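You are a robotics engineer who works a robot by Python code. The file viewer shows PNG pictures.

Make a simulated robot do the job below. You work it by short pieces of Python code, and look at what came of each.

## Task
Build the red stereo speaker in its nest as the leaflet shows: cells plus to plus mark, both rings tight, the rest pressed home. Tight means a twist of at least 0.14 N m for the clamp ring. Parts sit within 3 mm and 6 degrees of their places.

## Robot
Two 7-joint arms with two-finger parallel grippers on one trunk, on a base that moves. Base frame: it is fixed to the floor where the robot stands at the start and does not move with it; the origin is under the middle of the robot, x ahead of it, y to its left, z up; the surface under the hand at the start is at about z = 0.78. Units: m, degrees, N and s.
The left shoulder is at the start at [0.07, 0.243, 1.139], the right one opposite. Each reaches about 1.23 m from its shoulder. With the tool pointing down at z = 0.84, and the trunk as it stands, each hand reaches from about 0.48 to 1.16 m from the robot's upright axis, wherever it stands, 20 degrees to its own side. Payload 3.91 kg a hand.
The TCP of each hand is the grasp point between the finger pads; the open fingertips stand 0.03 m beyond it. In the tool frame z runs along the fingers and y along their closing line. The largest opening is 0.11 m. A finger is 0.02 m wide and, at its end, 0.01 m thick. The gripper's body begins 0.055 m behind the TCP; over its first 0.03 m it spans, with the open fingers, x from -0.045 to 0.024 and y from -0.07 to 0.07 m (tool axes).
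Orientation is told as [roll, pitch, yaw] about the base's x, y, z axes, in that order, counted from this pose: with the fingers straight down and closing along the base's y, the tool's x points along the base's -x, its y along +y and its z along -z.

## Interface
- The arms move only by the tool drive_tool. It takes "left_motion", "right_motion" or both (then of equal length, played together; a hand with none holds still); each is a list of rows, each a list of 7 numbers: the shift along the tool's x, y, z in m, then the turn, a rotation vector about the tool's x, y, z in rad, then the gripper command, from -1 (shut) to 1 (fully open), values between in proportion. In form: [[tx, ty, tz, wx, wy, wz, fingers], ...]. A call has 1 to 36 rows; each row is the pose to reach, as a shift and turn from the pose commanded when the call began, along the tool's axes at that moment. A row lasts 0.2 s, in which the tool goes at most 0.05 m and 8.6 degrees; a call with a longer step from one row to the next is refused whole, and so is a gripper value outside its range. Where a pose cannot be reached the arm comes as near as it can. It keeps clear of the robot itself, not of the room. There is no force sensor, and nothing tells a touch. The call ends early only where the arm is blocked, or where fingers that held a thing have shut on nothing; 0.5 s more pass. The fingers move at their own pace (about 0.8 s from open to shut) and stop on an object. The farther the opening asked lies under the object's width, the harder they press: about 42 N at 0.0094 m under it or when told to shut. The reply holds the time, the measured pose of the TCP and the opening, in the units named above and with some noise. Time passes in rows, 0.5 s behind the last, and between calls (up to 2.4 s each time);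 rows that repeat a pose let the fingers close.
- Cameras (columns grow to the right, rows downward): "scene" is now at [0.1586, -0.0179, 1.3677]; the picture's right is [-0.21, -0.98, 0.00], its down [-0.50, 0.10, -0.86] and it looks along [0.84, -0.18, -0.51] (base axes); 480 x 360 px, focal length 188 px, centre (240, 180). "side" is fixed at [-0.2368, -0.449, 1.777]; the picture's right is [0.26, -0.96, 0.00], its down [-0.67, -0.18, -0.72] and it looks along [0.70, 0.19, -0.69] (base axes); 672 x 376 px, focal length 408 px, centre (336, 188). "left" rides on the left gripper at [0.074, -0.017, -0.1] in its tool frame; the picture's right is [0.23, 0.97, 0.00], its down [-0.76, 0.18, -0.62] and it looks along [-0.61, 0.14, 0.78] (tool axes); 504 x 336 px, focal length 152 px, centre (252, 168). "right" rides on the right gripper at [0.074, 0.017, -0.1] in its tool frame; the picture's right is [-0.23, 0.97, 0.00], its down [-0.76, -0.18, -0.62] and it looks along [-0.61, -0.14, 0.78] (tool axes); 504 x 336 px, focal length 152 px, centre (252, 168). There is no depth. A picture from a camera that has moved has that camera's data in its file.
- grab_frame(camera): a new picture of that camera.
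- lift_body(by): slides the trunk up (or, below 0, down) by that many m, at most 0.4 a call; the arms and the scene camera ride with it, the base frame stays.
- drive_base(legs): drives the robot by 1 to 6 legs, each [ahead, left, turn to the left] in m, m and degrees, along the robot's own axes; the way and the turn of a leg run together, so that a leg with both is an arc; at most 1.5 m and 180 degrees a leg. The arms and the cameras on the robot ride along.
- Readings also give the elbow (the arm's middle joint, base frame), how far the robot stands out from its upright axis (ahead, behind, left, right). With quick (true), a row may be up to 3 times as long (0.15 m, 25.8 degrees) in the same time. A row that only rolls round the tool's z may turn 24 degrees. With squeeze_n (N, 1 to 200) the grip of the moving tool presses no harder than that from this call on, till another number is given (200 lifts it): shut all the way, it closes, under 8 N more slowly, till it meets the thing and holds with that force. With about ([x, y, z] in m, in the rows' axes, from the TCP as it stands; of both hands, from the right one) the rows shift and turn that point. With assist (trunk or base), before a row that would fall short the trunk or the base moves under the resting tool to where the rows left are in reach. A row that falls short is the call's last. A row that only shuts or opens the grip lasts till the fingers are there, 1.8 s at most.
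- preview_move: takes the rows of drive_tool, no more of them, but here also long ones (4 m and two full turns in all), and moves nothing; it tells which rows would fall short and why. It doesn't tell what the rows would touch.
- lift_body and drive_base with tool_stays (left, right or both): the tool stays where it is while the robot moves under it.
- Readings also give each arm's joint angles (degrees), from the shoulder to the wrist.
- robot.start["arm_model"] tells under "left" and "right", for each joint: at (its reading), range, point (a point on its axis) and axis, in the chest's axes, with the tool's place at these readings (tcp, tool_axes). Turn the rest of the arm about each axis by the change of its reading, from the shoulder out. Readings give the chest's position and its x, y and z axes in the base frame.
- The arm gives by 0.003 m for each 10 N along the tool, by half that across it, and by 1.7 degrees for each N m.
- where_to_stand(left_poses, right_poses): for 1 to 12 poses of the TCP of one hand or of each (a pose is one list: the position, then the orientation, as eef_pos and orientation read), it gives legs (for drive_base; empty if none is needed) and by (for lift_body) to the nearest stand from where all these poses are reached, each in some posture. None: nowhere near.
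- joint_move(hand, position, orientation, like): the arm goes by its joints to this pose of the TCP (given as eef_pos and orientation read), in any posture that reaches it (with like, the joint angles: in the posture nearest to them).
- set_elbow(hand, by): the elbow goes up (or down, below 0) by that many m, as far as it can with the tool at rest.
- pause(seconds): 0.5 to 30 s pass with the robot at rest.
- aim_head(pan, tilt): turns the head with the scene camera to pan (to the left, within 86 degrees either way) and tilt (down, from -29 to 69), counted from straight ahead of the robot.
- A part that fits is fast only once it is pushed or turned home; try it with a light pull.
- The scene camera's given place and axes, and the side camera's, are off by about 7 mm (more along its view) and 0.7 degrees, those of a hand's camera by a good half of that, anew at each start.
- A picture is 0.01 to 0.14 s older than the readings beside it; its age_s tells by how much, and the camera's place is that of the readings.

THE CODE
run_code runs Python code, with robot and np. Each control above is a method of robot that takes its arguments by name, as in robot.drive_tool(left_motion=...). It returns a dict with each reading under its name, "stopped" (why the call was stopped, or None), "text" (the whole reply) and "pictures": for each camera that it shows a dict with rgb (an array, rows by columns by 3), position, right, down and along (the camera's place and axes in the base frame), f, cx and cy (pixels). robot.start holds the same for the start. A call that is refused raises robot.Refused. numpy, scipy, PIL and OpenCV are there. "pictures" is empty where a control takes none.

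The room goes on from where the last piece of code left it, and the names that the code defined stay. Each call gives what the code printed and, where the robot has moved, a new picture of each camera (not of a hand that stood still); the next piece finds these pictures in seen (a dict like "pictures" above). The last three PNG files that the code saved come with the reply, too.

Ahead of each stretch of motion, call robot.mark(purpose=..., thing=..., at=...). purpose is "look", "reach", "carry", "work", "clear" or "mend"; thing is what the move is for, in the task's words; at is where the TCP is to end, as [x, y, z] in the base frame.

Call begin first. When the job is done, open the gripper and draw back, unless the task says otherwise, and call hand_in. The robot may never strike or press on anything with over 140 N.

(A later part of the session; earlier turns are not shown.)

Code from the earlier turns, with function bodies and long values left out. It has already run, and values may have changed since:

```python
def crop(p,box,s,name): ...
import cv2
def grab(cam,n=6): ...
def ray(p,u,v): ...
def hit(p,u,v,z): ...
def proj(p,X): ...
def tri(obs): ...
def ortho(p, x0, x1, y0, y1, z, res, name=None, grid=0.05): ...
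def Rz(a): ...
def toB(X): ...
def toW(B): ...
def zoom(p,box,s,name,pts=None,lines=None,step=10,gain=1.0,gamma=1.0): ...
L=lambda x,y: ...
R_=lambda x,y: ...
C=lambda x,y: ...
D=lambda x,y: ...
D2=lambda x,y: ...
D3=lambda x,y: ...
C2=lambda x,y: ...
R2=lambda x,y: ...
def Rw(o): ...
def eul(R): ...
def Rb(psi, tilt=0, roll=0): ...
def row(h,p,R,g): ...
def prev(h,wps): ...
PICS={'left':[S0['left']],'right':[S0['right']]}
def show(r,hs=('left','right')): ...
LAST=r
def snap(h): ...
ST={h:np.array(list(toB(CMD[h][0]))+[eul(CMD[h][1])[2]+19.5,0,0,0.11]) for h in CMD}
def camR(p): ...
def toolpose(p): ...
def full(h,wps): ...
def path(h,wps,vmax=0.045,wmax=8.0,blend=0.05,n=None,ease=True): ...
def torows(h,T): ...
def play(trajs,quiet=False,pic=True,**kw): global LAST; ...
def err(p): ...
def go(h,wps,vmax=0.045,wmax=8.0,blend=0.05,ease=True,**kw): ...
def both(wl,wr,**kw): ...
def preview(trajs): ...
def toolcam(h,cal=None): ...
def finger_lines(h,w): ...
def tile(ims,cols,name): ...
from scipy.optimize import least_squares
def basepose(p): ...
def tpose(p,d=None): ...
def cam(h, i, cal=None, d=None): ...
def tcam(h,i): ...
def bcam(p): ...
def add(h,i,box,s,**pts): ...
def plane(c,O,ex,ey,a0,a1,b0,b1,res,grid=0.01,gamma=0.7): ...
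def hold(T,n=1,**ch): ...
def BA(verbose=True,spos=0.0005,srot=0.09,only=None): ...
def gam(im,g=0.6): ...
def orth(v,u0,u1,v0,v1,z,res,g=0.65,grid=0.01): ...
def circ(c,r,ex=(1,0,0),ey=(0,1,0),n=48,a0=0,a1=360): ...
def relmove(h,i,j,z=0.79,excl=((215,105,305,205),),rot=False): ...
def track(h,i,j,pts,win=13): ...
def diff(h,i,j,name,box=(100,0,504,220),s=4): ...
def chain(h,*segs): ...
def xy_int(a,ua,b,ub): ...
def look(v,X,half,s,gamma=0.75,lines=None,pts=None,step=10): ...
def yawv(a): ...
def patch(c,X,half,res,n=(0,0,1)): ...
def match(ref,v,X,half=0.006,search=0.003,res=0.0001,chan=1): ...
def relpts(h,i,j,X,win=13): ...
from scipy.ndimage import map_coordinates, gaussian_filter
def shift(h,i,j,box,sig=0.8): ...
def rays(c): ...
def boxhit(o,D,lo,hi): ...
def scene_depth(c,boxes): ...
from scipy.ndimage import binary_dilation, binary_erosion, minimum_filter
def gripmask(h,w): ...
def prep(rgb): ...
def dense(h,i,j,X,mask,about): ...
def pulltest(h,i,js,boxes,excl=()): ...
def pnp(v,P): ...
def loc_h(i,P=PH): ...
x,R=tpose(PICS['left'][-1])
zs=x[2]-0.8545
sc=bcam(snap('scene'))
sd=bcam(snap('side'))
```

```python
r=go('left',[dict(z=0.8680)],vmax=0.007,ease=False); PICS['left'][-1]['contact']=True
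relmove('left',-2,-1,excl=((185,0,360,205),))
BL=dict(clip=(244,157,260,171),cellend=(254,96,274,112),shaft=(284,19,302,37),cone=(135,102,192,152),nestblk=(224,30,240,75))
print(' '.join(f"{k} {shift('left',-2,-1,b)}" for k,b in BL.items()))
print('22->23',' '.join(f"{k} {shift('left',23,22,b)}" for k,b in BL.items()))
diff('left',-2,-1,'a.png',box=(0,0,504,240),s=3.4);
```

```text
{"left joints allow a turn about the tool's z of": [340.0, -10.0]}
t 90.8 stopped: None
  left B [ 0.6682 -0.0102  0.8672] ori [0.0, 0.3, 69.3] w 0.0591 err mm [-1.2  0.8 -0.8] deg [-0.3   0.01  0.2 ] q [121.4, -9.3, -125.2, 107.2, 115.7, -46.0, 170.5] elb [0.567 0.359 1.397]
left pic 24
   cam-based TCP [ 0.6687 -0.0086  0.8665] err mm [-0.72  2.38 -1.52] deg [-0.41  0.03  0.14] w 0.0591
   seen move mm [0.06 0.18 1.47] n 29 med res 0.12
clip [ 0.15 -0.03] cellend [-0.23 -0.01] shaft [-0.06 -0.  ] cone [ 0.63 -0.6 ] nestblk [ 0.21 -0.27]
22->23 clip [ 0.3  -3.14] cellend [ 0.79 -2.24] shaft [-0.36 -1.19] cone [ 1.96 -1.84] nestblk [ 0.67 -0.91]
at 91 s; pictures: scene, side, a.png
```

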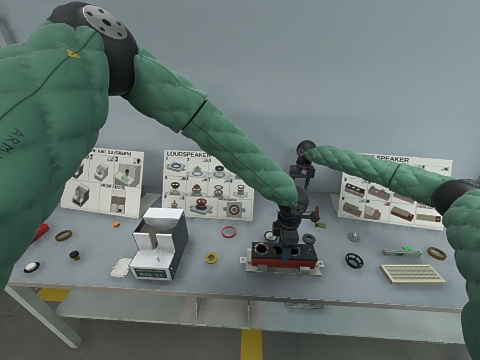

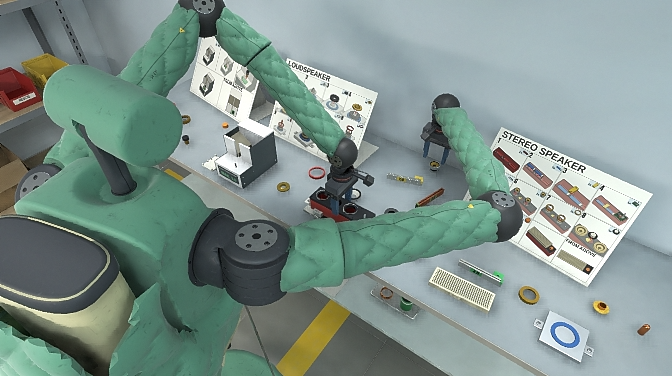

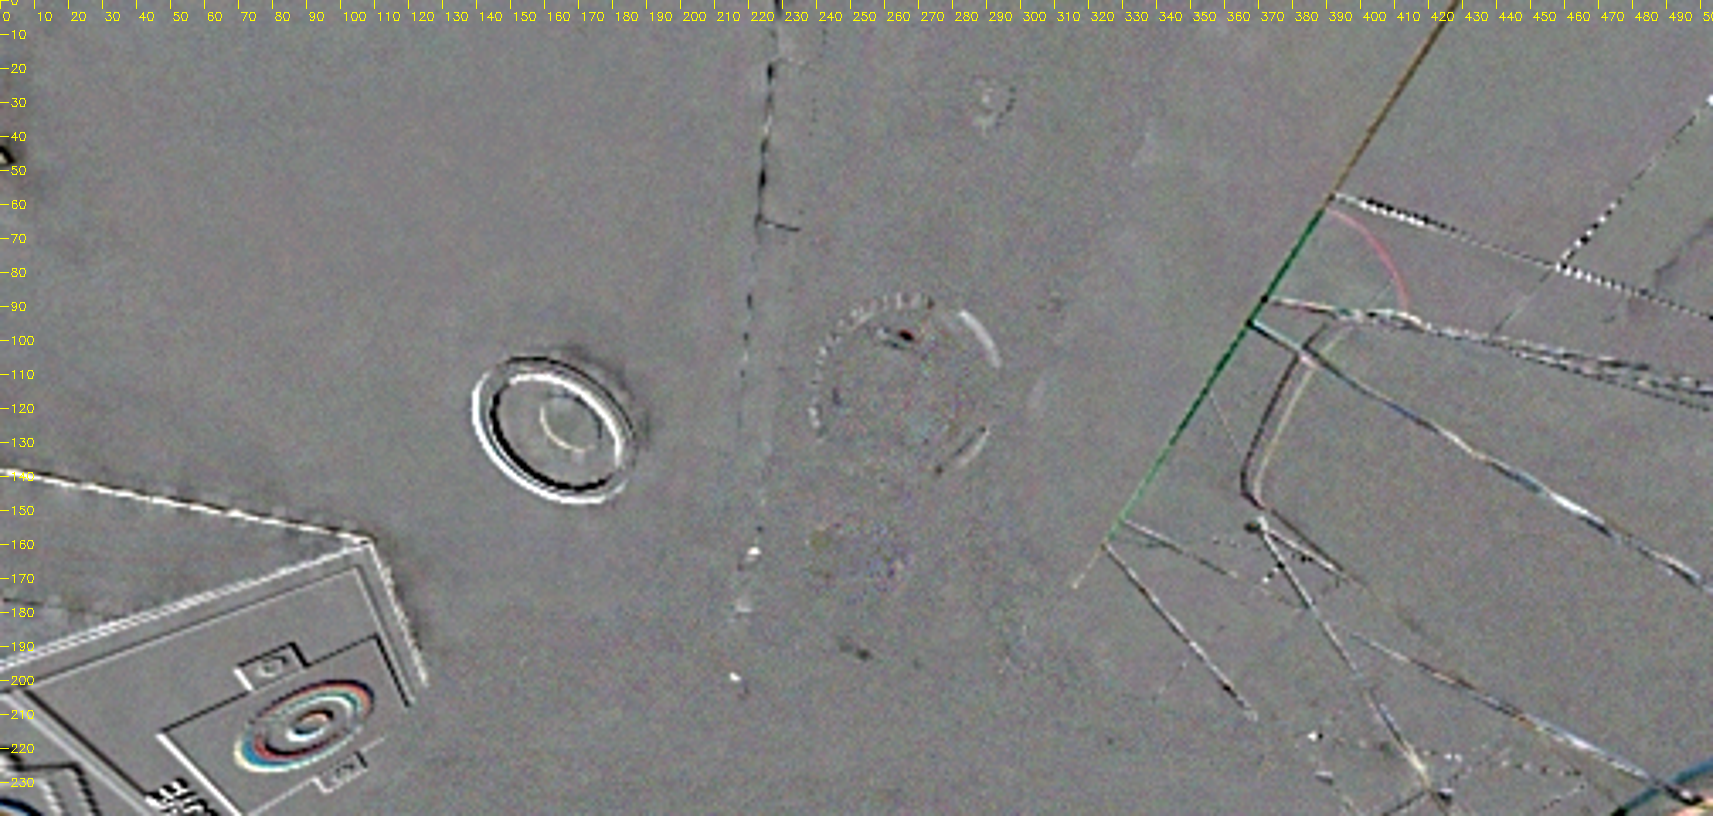

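```python
XR=[1.061,-0.152,0.795];XL=[0.8197,0.4867,0.795]
tile([look(('right',28),XR,28,10),look(('right',11),XR,28,10),look(('right',10),XR,28,10),look(('left',4),XL,28,10),look(('left',13),XL,28,10),look(('left',8),XR,28,10)],3,'a.png')
```

```text
('right', 28) (223, 106, 279, 162) 10
('right', 11) (99, 137, 155, 193) 10
('right', 10) (130, 120, 186, 176) 10
('left', 4) (371, 180, 427, 236) 10
('left', 13) (347, 175, 403, 231) 10
('left', 8) (411, 214, 467, 270) 10
at 91 s; pictures: a.png
```

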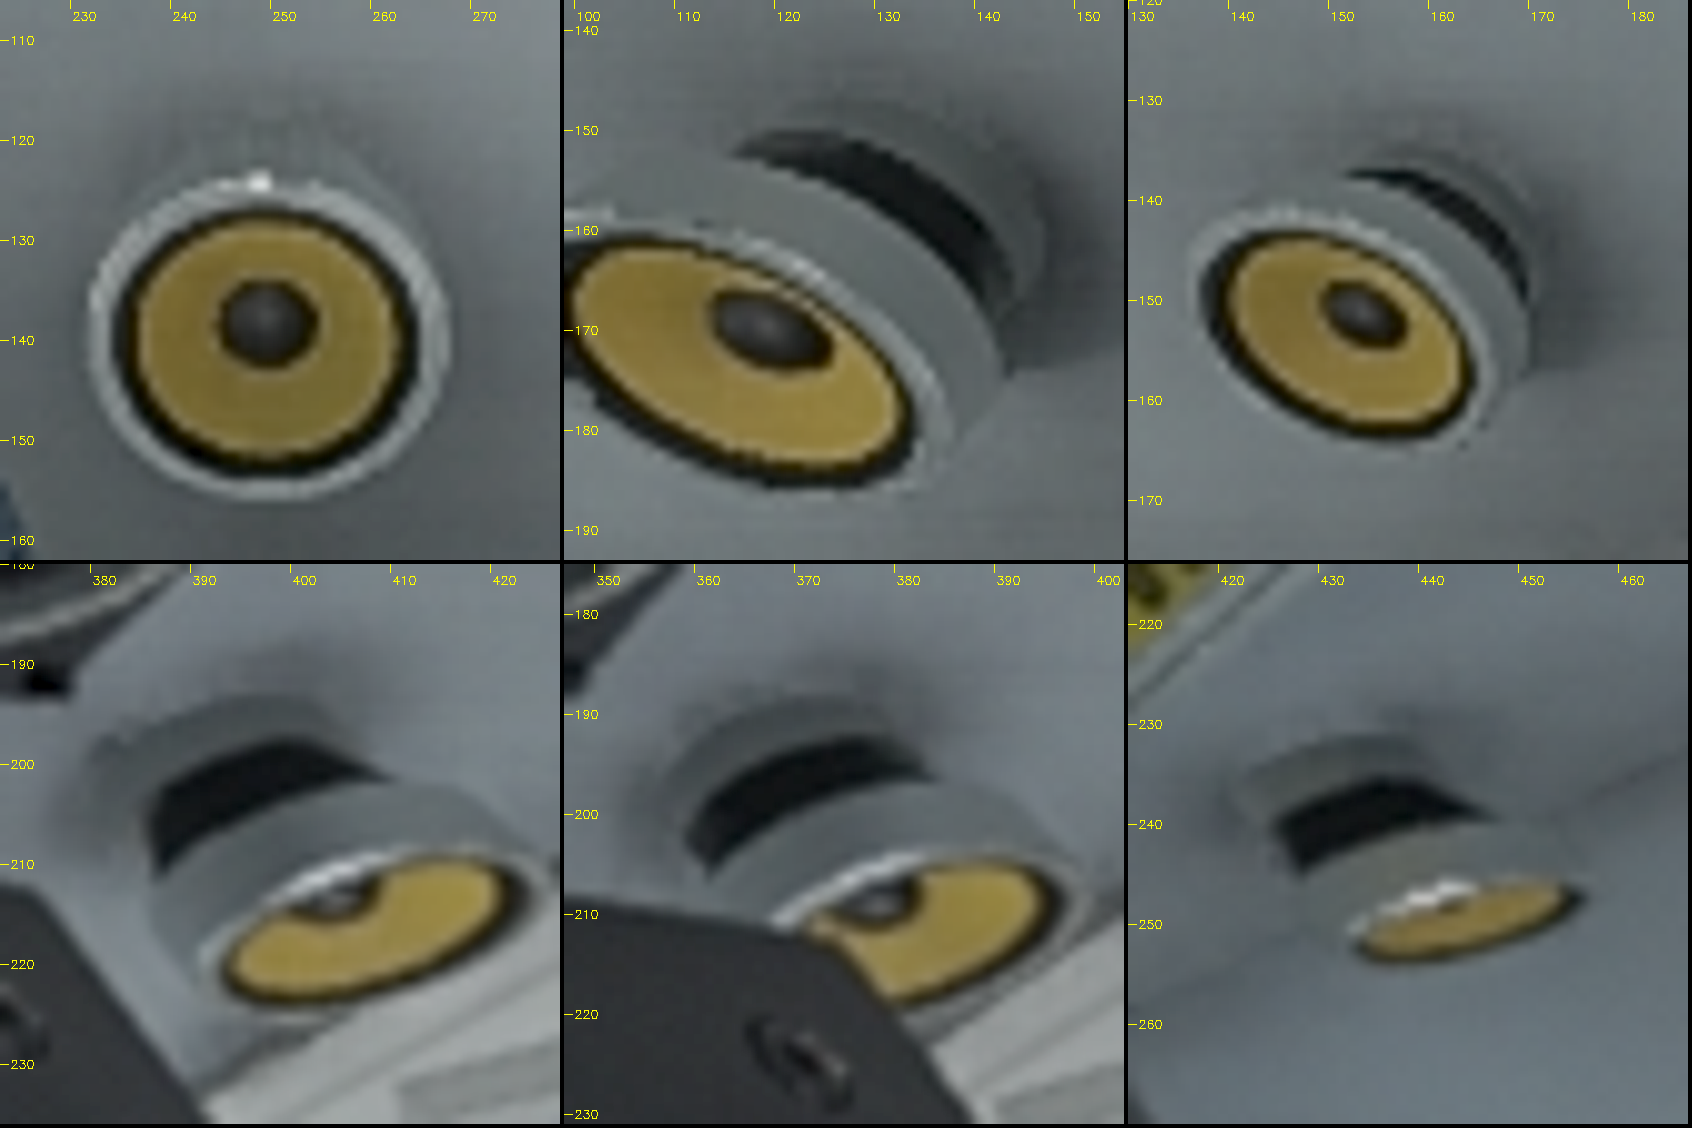

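```python
GRAY=lambda a:a.mean(-1)
YEL=lambda a:(a[...,0]+a[...,1])/2-a[...,2]
def edgepts(c,C,r,fn,pol,rng=2.0,a0=0,a1=360,n=60,mask=None,thr=2.0):
    im=gaussian_filter(fn(c['rgb'].astype(float)),0.5)
    q=proj(c,circ(C,r,n=n,a0=a0,a1=a1));qo=proj(c,circ(C,r*1.01,n=n,a0=a0,a1=a1))
    t=proj(c,circ(C,r,n=n,a0=a0+.5,a1=a1+.5))-q;N=np.c_[t[:,1],-t[:,0]];N/=np.linalg.norm(N,axis=1)[:,None];N*=np.sign(((qo-q)*N).sum(1))[:,None]
    s=np.arange(-rng,rng+.01,0.1);P=q[:,None]+s[None,:,None]*N[:,None]-.5
    v=map_coordinates(im,[P[...,1],P[...,0]],order=3,mode='nearest')
    g=np.gradient(v,0.1,axis=1); g=g*pol if pol in(1,-1) else (abs(g) if pol==0 else v-v.min(1)[:,None])
    k=g.argmax(1);ok=(k>1)&(k<len(s)-2)&(g.max(1)>thr)&(q[:,0]>3)&(q[:,0]<501)&(q[:,1]>3)&(q[:,1]<333)
    if mask is not None: ok&=~mask[np.clip(q[:,1].astype(int),0,335),np.clip(q[:,0].astype(int),0,503)]
    return (q+s[k][:,None]*N)[ok]
def fitcirc(cs,C,r,fn,pol,fix='',a=(0,360),masks=None,rngs=(3,2,1.5,1.2),quiet=False):
    x=np.r_[C,r]; free=[i for i,k in enumerate('uvzr') if k not in fix]
    for rng in rngs:
        E=[edgepts(c,x[:3],x[3],fn,pol,rng,*a,mask=None if masks is None else masks[i]) for i,c in enumerate(cs)]
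        def f(y):
            z=x.copy();z[free]=y
            return np.concatenate([[np.linalg.norm((hit(c,*q,z[2])-z[:3]))-z[3] for q in e] for c,e in zip(cs,E)])*1000
        o=least_squares(f,x[free],loss='cauchy',f_scale=0.3,x_scale=1e-3);x[free]=o.x
    if not quiet: print('circle',x.round(5),'n',[len(e) for e in E],'med res mm',np.median(abs(o.fun)).round(2))
    return x
def fmask(h,w):
    m=np.zeros((336,504),np.uint8); c=toolcam(h)
    for b in ([[-.0105,-w/2-.0105,-.06],[.0105,-w/2,.0305]],[[-.0105,w/2,-.06],[.0105,w/2+.0105,.0305]],[[-.0105,-w/2-.0145,-.06],[.0105,-w/2,.001]],[[-.0105,w/2,-.06],[.0105,w/2+.0145,.001]],[[-.023,-.056,-.12],[.023,.056,-.054]]):
        q=proj(c,np.array([[x,y,z] for x in (b[0][0],b[1][0]) for y in (b[0][1],b[1][1]) for z in (b[0][2],b[1][2])]))
        cv2.fillConvexPoly(m,cv2.convexHull(q.astype(np.int32)),1)
    return binary_dilation(m,iterations=2)
def fitv(vs,*a,**k): return fitcirc([cam(*v) for v in vs],*a,masks=[fmask(v[0],PICS[v[0]][v[1]]['w']) for v in vs],**k)
RG=lambda a:(a[...,0]+a[...,1])/2
dR=fitv([('right',28),('right',11),('right',10),('left',8)],[1.0605,-0.1525,0.807],0.0145,RG,-1)
dL=fitv([('left',4),('left',13),('left',2),('left',1),('left',12)],[0.8197,0.4867,0.807],0.0145,RG,-1)
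def drv(d,zt): return [circ([d[0],d[1],zt],0.020),circ([d[0],d[1],zt-0.010],0.020),circ([d[0],d[1],0.779],0.014),circ(d[:3],d[3])]
tile([look(v,X,28,10,lines=drv(d,d[2])) for v,X,d in ((('right',28),XR,dR),(('right',11),XR,dR),(('right',10),XR,dR),(('left',4),XL,dL),(('left',13),XL,dL),(('left',8),XR,dR))],3,'a.png')
```

```text
circle [ 1.0608 -0.1544  0.8085  0.0142] n [60, 60, 60, 46] med res mm 0.25
circle [0.8176 0.4875 0.8092 0.0138] n [51, 29, 55, 60, 53] med res mm 0.46
('right', 28) (223, 106, 279, 162) 10
('right', 11) (99, 137, 155, 193) 10
('right', 10) (130, 120, 186, 176) 10
('left', 4) (371, 180, 427, 236) 10
('left', 13) (347, 175, 403, 231) 10
('left', 8) (411, 214, 467, 270) 10
at 91 s; pictures: a.png
```

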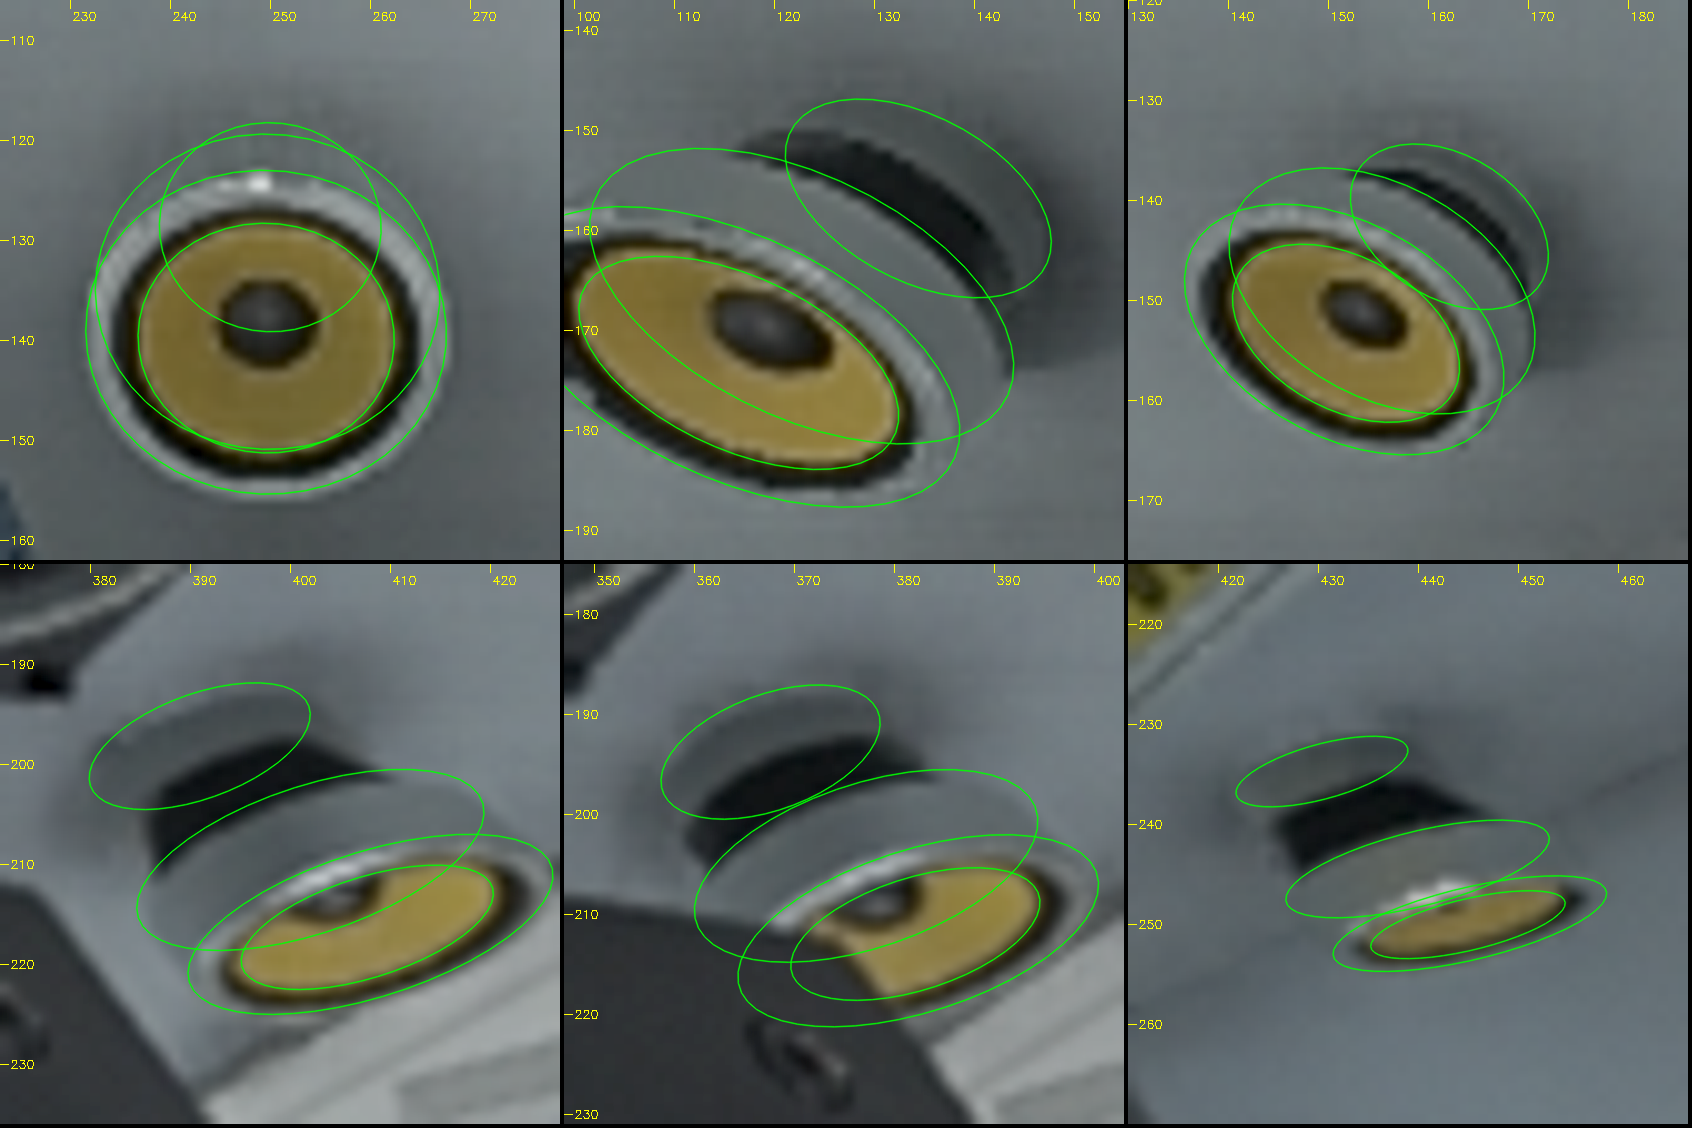

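```python
print(ST); print({h:len(PICS[h]) for h in PICS})
sc=bcam(snap('scene')); sd=bcam(snap('side'))
zoom(sc,(0,0,480,360),3,'scene.png',step=40); zoom(sd,(0,0,672,376),2.2,'side.png',step=40)
tile([zoom(PICS['left'][-1],(0,0,504,336),2,None,step=40,gamma=.75),zoom(PICS['right'][-1],(0,0,504,336),2,None,step=40,gamma=.75)],1,'h.png')
print(LAST['text'])
```

```text
{'left': array([ 0.6694, -0.011 ,  0.868 , 88.6   ,  0.    ,  0.    ,  0.    ]), 'right': array([ 1.055, -0.15 ,  0.865,  0.   ,  0.   ,  0.   ,  0.058])}
{'left': 25, 'right': 29}
time_s: 90.8
left_eef_pos: [0.6265, -0.2327, 0.8672]
left_orientation: [0.0, 0.3, 69.3]
left_width: 0.0591
left_joint angles: [121.4, -9.3, -125.2, 107.2, 115.7, -46.0, 170.5]
left_elbow: [0.6544, 0.1492, 1.3966]
right_eef_pos: [0.9453, -0.4936, 0.8632]
right_orientation: [0.1, 0.1, -19.4]
right_width: 0.0581
right_joint angles: [81.2, 55.4, -84.4, 81.4, -95.2, 87.1, -139.8]
right_elbow: [0.4532, -0.6268, 1.0873]
left joints allow a turn about the tool's z of: [340.0, -10.0]
trunk travel left (down, up): [-0.584, 0.356]
robot x, y, heading: [0.1096, 0.0706, -5.1]
stands out: [0.932, 0.27, 0.315, 0.755]
chest position: [0.1224, 0.0632, 1.137]
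chest axes: [[0.996, -0.0882, -0.0102], [0.0883, 0.9961, 0.0054], [0.0097, -0.0063, 0.9999]]
head pan, tilt: [-12.0, 30.4]
at 91 s; pictures: scene.png, side.png, h.png
```

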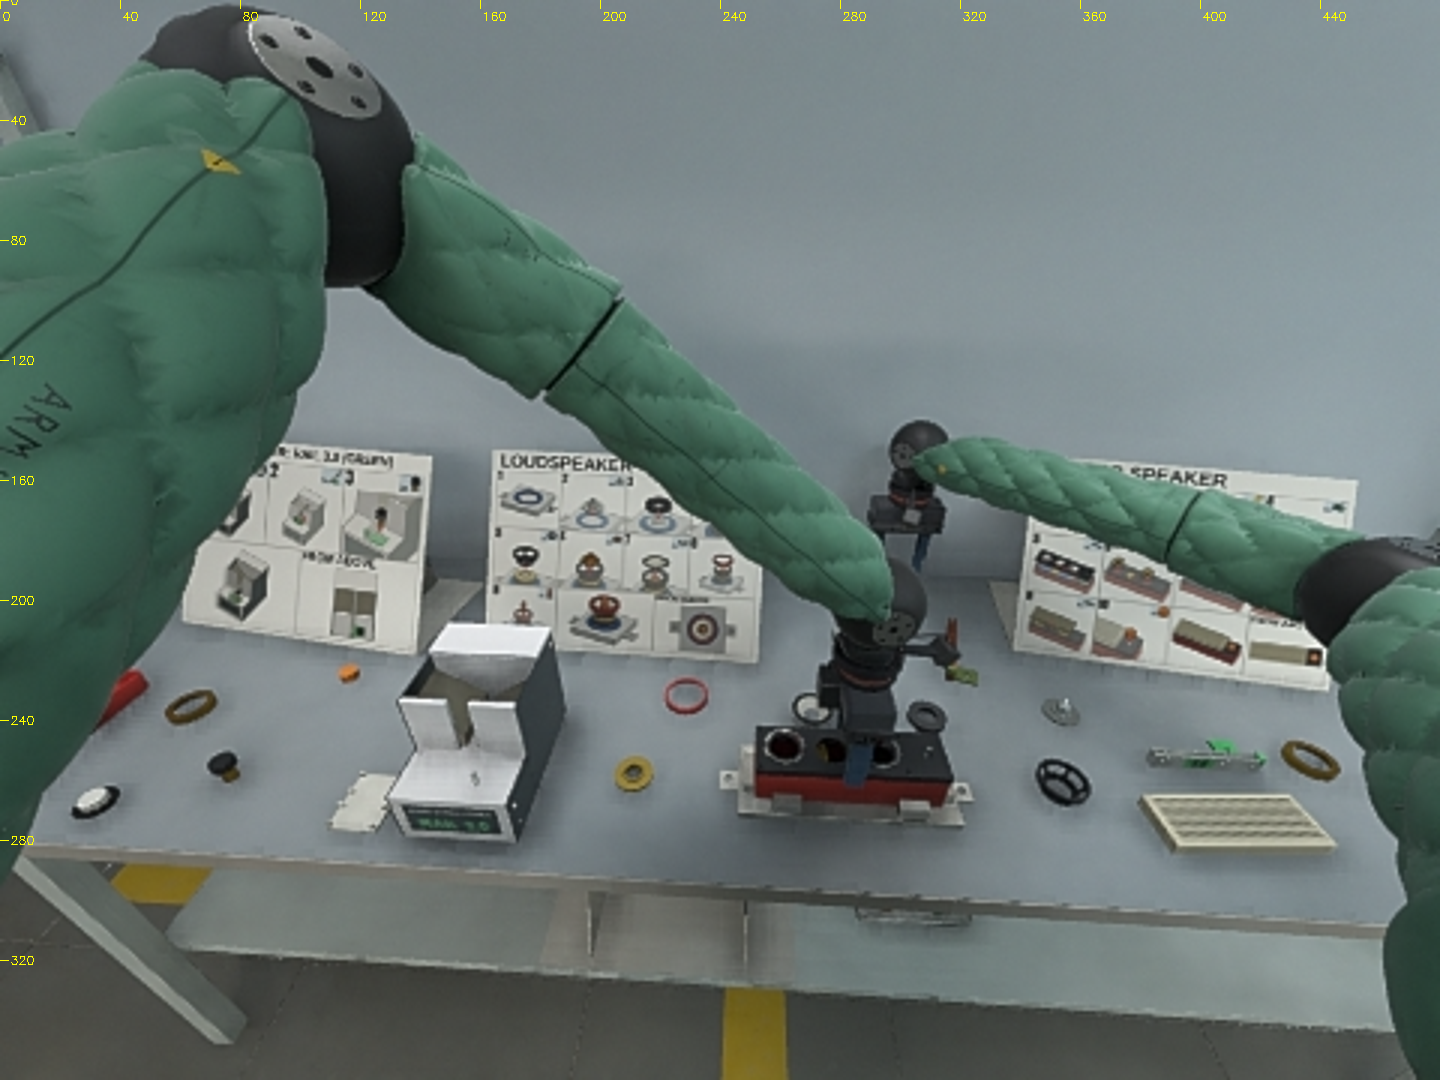

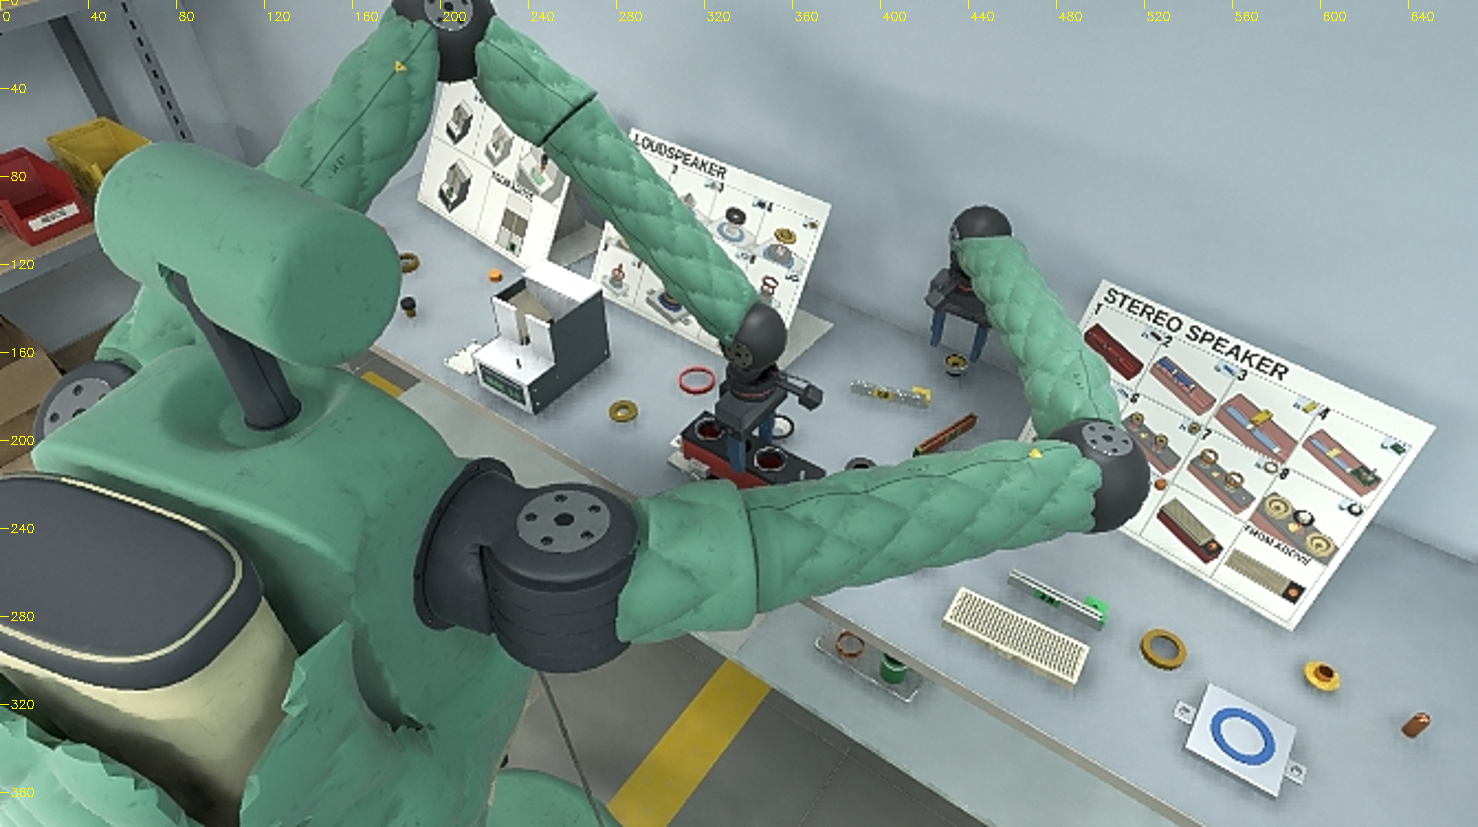

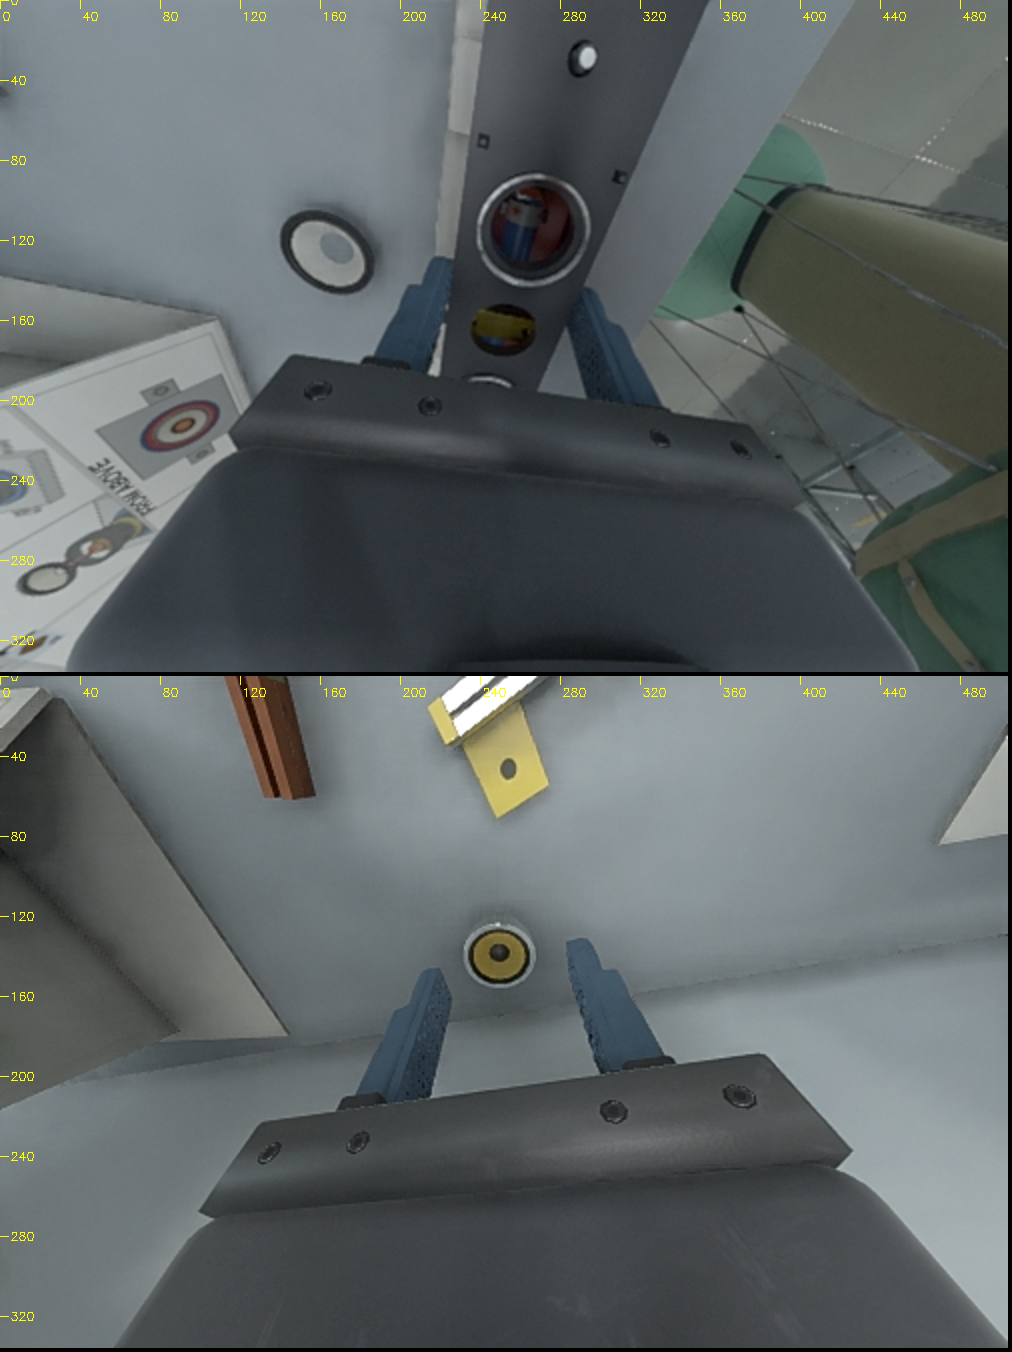

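```python
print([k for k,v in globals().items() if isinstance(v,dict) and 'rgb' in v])
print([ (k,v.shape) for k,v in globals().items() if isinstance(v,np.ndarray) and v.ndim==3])
import os; print(sorted(os.listdir('.')))
s0=robot.start['pictures']['side']
zoom(s0,(455,120,665,295),7,'leaf.png',step=20)
tile([look(('right',28),[1.0608,-0.1544,0.80],30,12),look(sd,[1.0608,-0.1544,0.80],15,24)],2,'d.png')
```

```text
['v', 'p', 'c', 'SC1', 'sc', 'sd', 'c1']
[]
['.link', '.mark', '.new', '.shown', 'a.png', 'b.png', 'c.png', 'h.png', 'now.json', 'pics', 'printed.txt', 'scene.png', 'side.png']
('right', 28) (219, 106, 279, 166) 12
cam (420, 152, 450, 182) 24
at 91 s; pictures: leaf.png, d.png
```

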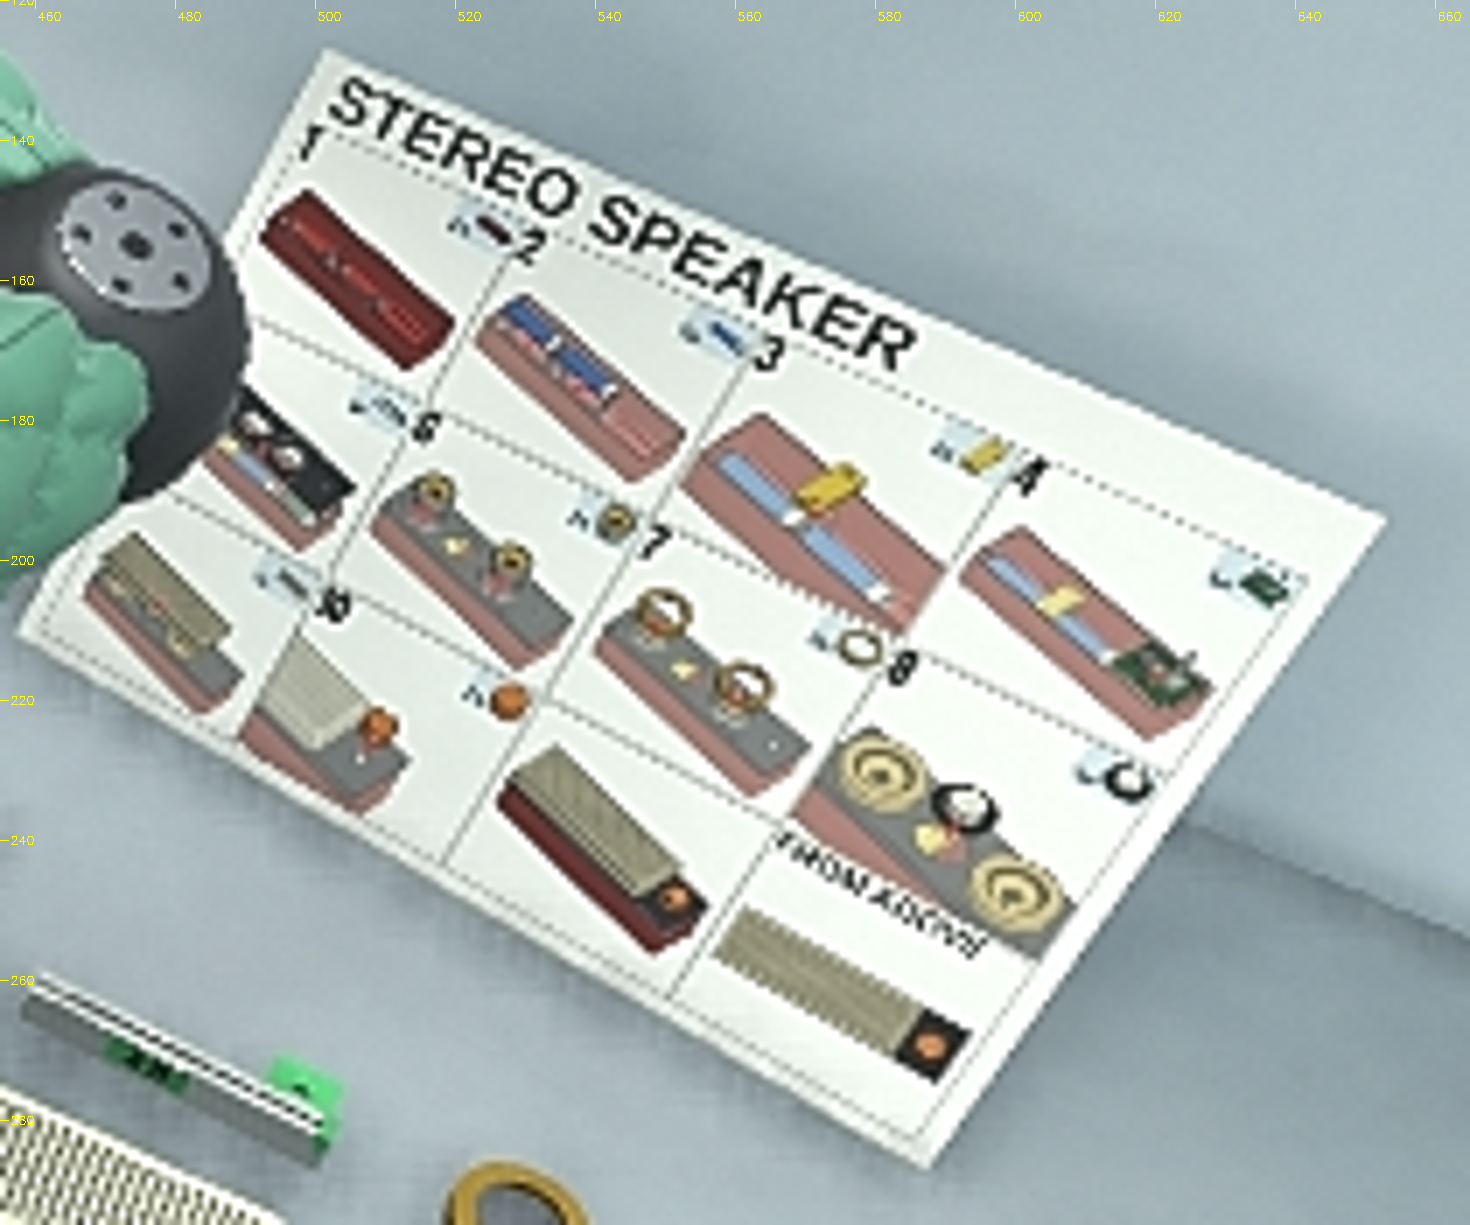

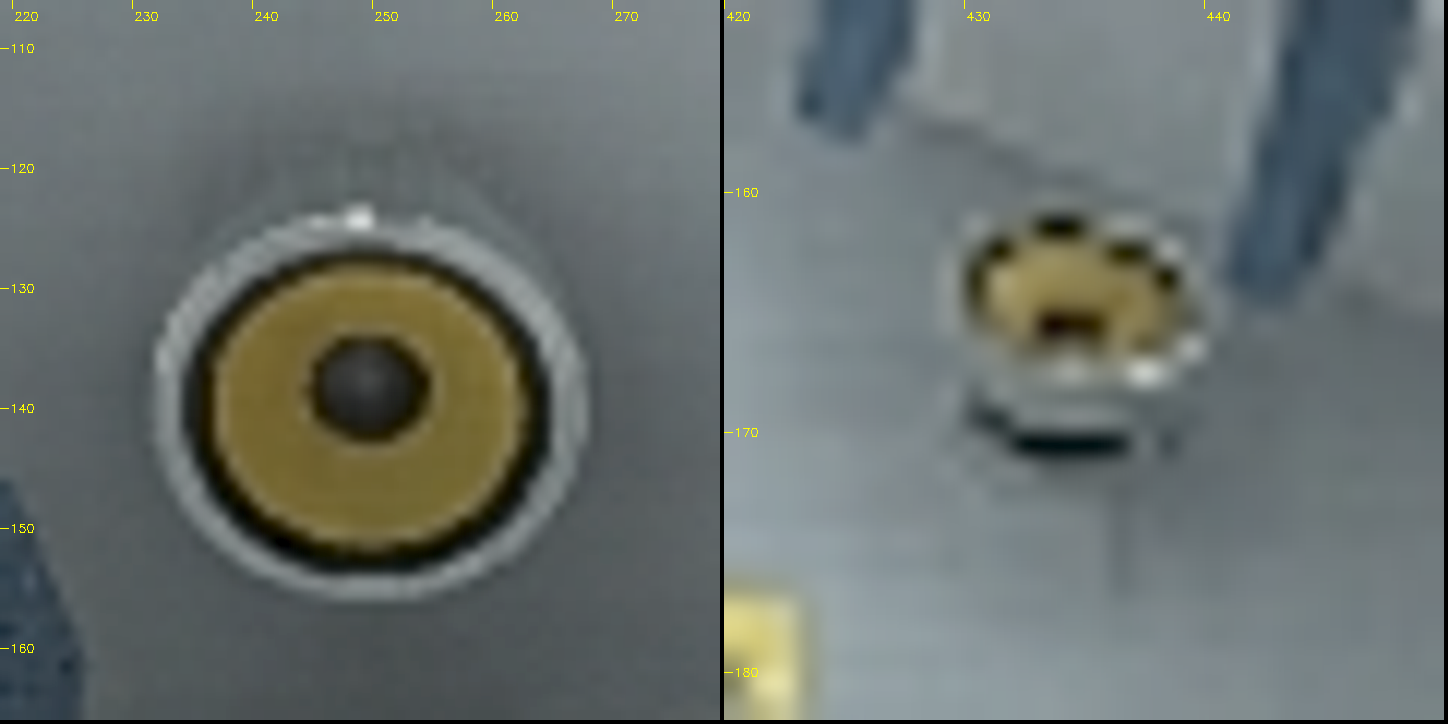

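```python
def boxl(lo,hi):
    P=np.array([[x,y,z] for x in (lo[0],hi[0]) for y in (lo[1],hi[1]) for z in (lo[2],hi[2])])
    return [P[[a,b]] for a,b in [(0,1),(2,3),(4,5),(6,7),(0,2),(1,3),(4,6),(5,7),(0,4),(1,5),(2,6),(3,7)]]
x,R=tpose(PICS['left'][24])
L=[x+l@R.T for l in boxl([-.023,-.055,-.11],[.023,.055,-.055])]
x2,R2=tpose(PICS['right'][28])
L2=[x2+l@R2.T for l in boxl([-.023,-.055,-.11],[.023,.055,-.055])]
tile([look(sc,x+[0,0,.08],32,11,lines=L,gamma=.6),look(sd,x+[0,0,.08],32,11,lines=L,gamma=.6),look(sc,x2+[0,0,.08],32,11,lines=L2,gamma=.6),look(sd,x2+[0,0,.08],32,11,lines=L2,gamma=.6)],2,'a.png')
D=np.array([0.818,0.4872,0.80])
for h in PICS:
    for i in range(len(PICS[h])):
        c=cam(h,i);q=proj(c,D)
        if (D-c['position'])@c['along']>0 and 0<q[0]<504 and 0<q[1]<336: print(h,i,q.round(),c['position'].round(3))
```

```text
cam (255, 194, 319, 258) 11
cam (310, 150, 374, 214) 11
cam (270, 137, 334, 201) 11
cam (408, 103, 472, 167) 11
left 0 [161. 136.] [0.484 0.607 1.231]
left 1 [156.  94.] [0.616 0.663 1.234]
left 2 [353. 178.] [0.58  0.638 1.02 ]
left 3 [391. 198.] [0.582 0.61  0.946]
left 4 [402. 211.] [0.582 0.61  0.924]
left 12 [366. 194.] [0.621 0.611 0.946]
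left 13 [377. 206.] [0.622 0.609 0.923]
left 18 [284. 203.] [0.714 0.683 0.97 ]
left 19 [290. 232.] [0.715 0.682 0.917]
left 20 [165. 257.] [ 0.649 -0.092  1.007]
left 21 [175. 262.] [ 0.691 -0.082  0.991]
left 22 [172. 269.] [ 0.69  -0.083  0.97 ]
left 23 [171. 271.] [ 0.689 -0.083  0.967]
left 24 [171. 271.] [ 0.689 -0.082  0.969]
right 0 [380. 123.] [0.694 0.121 1.21 ]
right 1 [396.  71.] [0.782 0.161 1.212]
at 91 s; pictures: a.png
```

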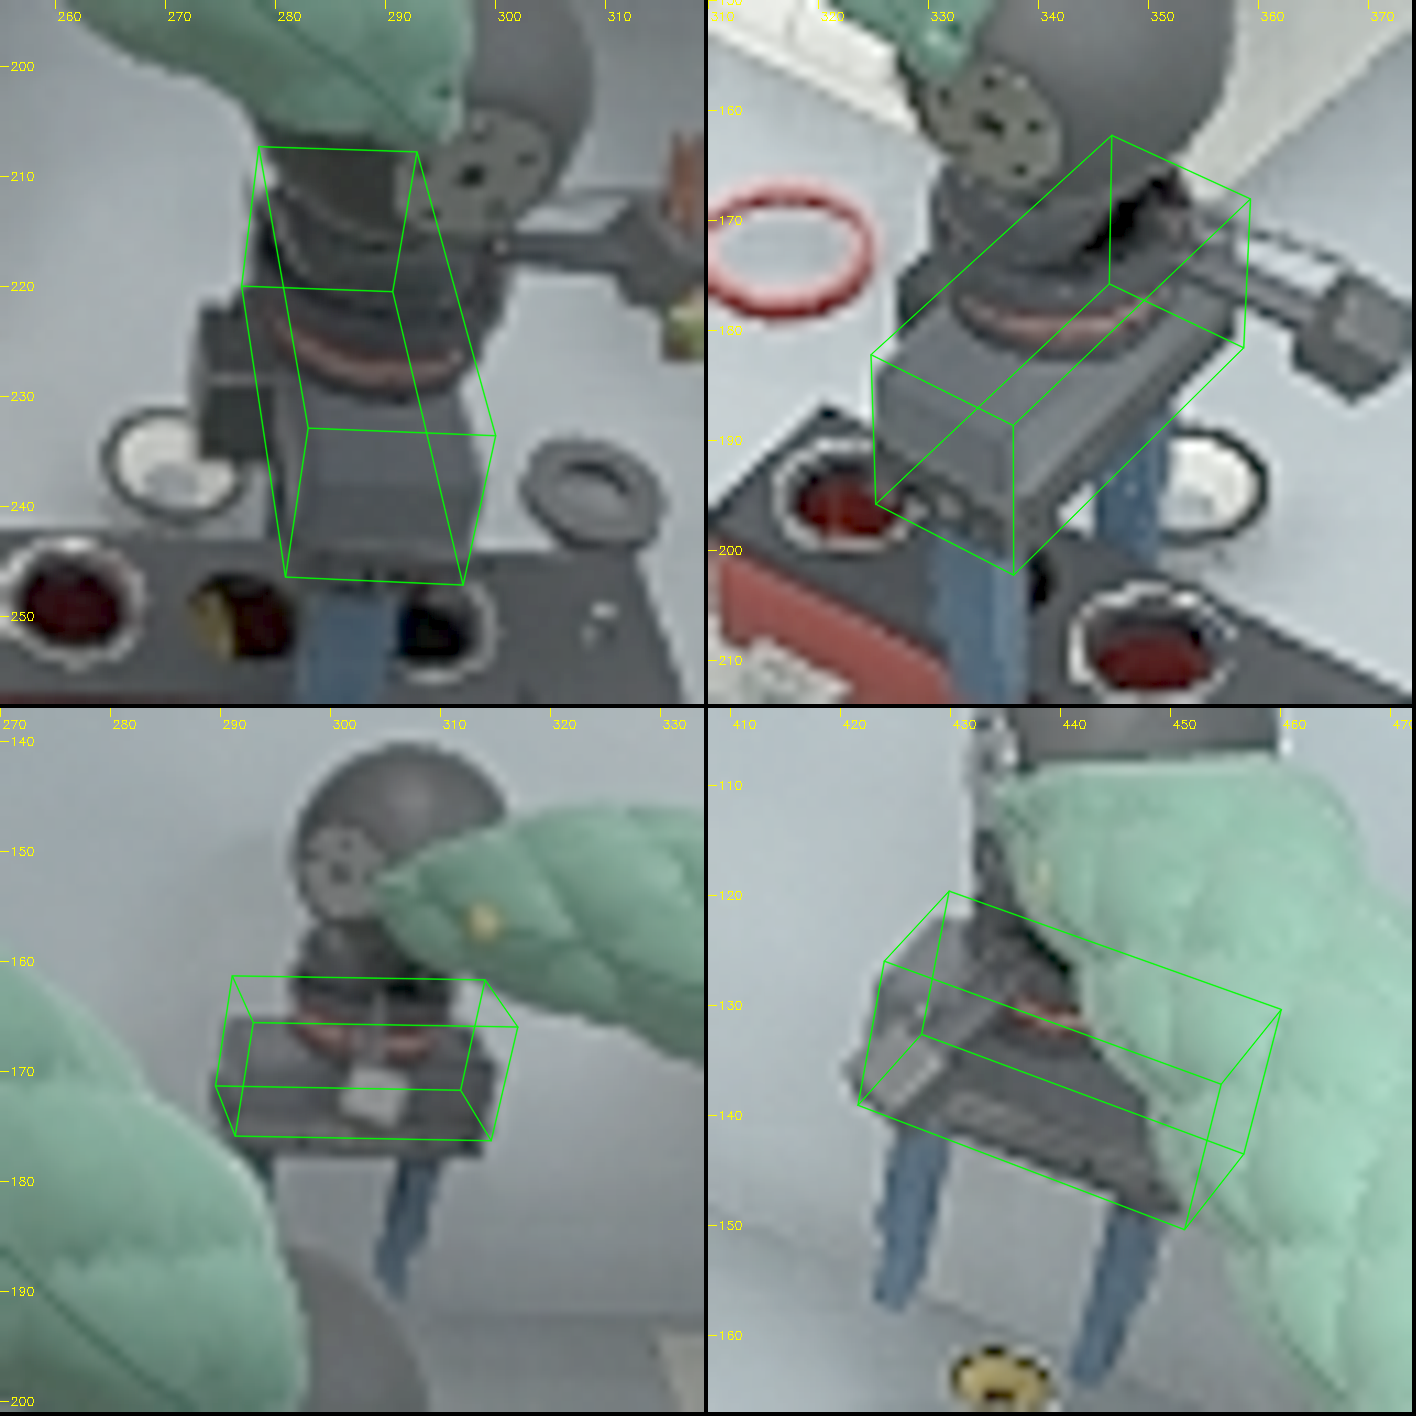

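```python
for i in (26,27,28): print(i, toB(PICS['right'][i]['cmd'][0]).round(4), tpose(PICS['right'][i])[0].round(4)); err(PICS['right'][i])
DR=np.array([1.0608,-0.1544,0.8087])
fitv([('right',28)],DR,0.0142,RG,-1,fix='z')
fitv([('right',28)],DR,0.020,GRAY,-1,fix='z',a=(-110,110))
fitv([('right',28)],DR,0.017,GRAY,1,fix='z')
tile([look(('left',19),D,30,11),look(('left',18),D,30,11),look(('left',13),D,30,11),look(('left',4),D,30,11)],2,'a.png')
```

```text
26 [ 0.6666 -0.0966  0.8412] [ 0.667  -0.0975  0.8425]
   cam-based TCP [ 0.6676 -0.0973  0.8431] err mm [ 1.04 -0.75  1.94] deg [-0.16 -0.07  0.13] w 0.0127
27 [ 0.705 -0.1    0.895] [ 0.705  -0.099   0.8949]
   cam-based TCP [ 0.7059 -0.1001  0.8953] err mm [ 0.87 -0.07  0.34] deg [-0.18  0.1   0.21] w 0.03
28 [ 1.055 -0.15   0.865] [ 1.0559 -0.1496  0.8649]
   cam-based TCP [ 1.0564 -0.15    0.8648] err mm [ 1.35  0.01 -0.16] deg [0.1  0.02 0.13] w 0.0581
circle [ 1.0609 -0.1543  0.8087  0.0143] n [60] med res mm 0.11
circle [ 1.0615 -0.1543  0.8087  0.0201] n [60] med res mm 0.13
circle [ 1.0617 -0.1546  0.8087  0.0173] n [59] med res mm 0.11
('left', 19) (259, 201, 319, 261) 11
('left', 18) (253, 172, 313, 232) 11
('left', 13) (347, 176, 407, 236) 11
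('left', 4) (371, 180, 431, 240) 11
at 91 s; pictures: a.png
```

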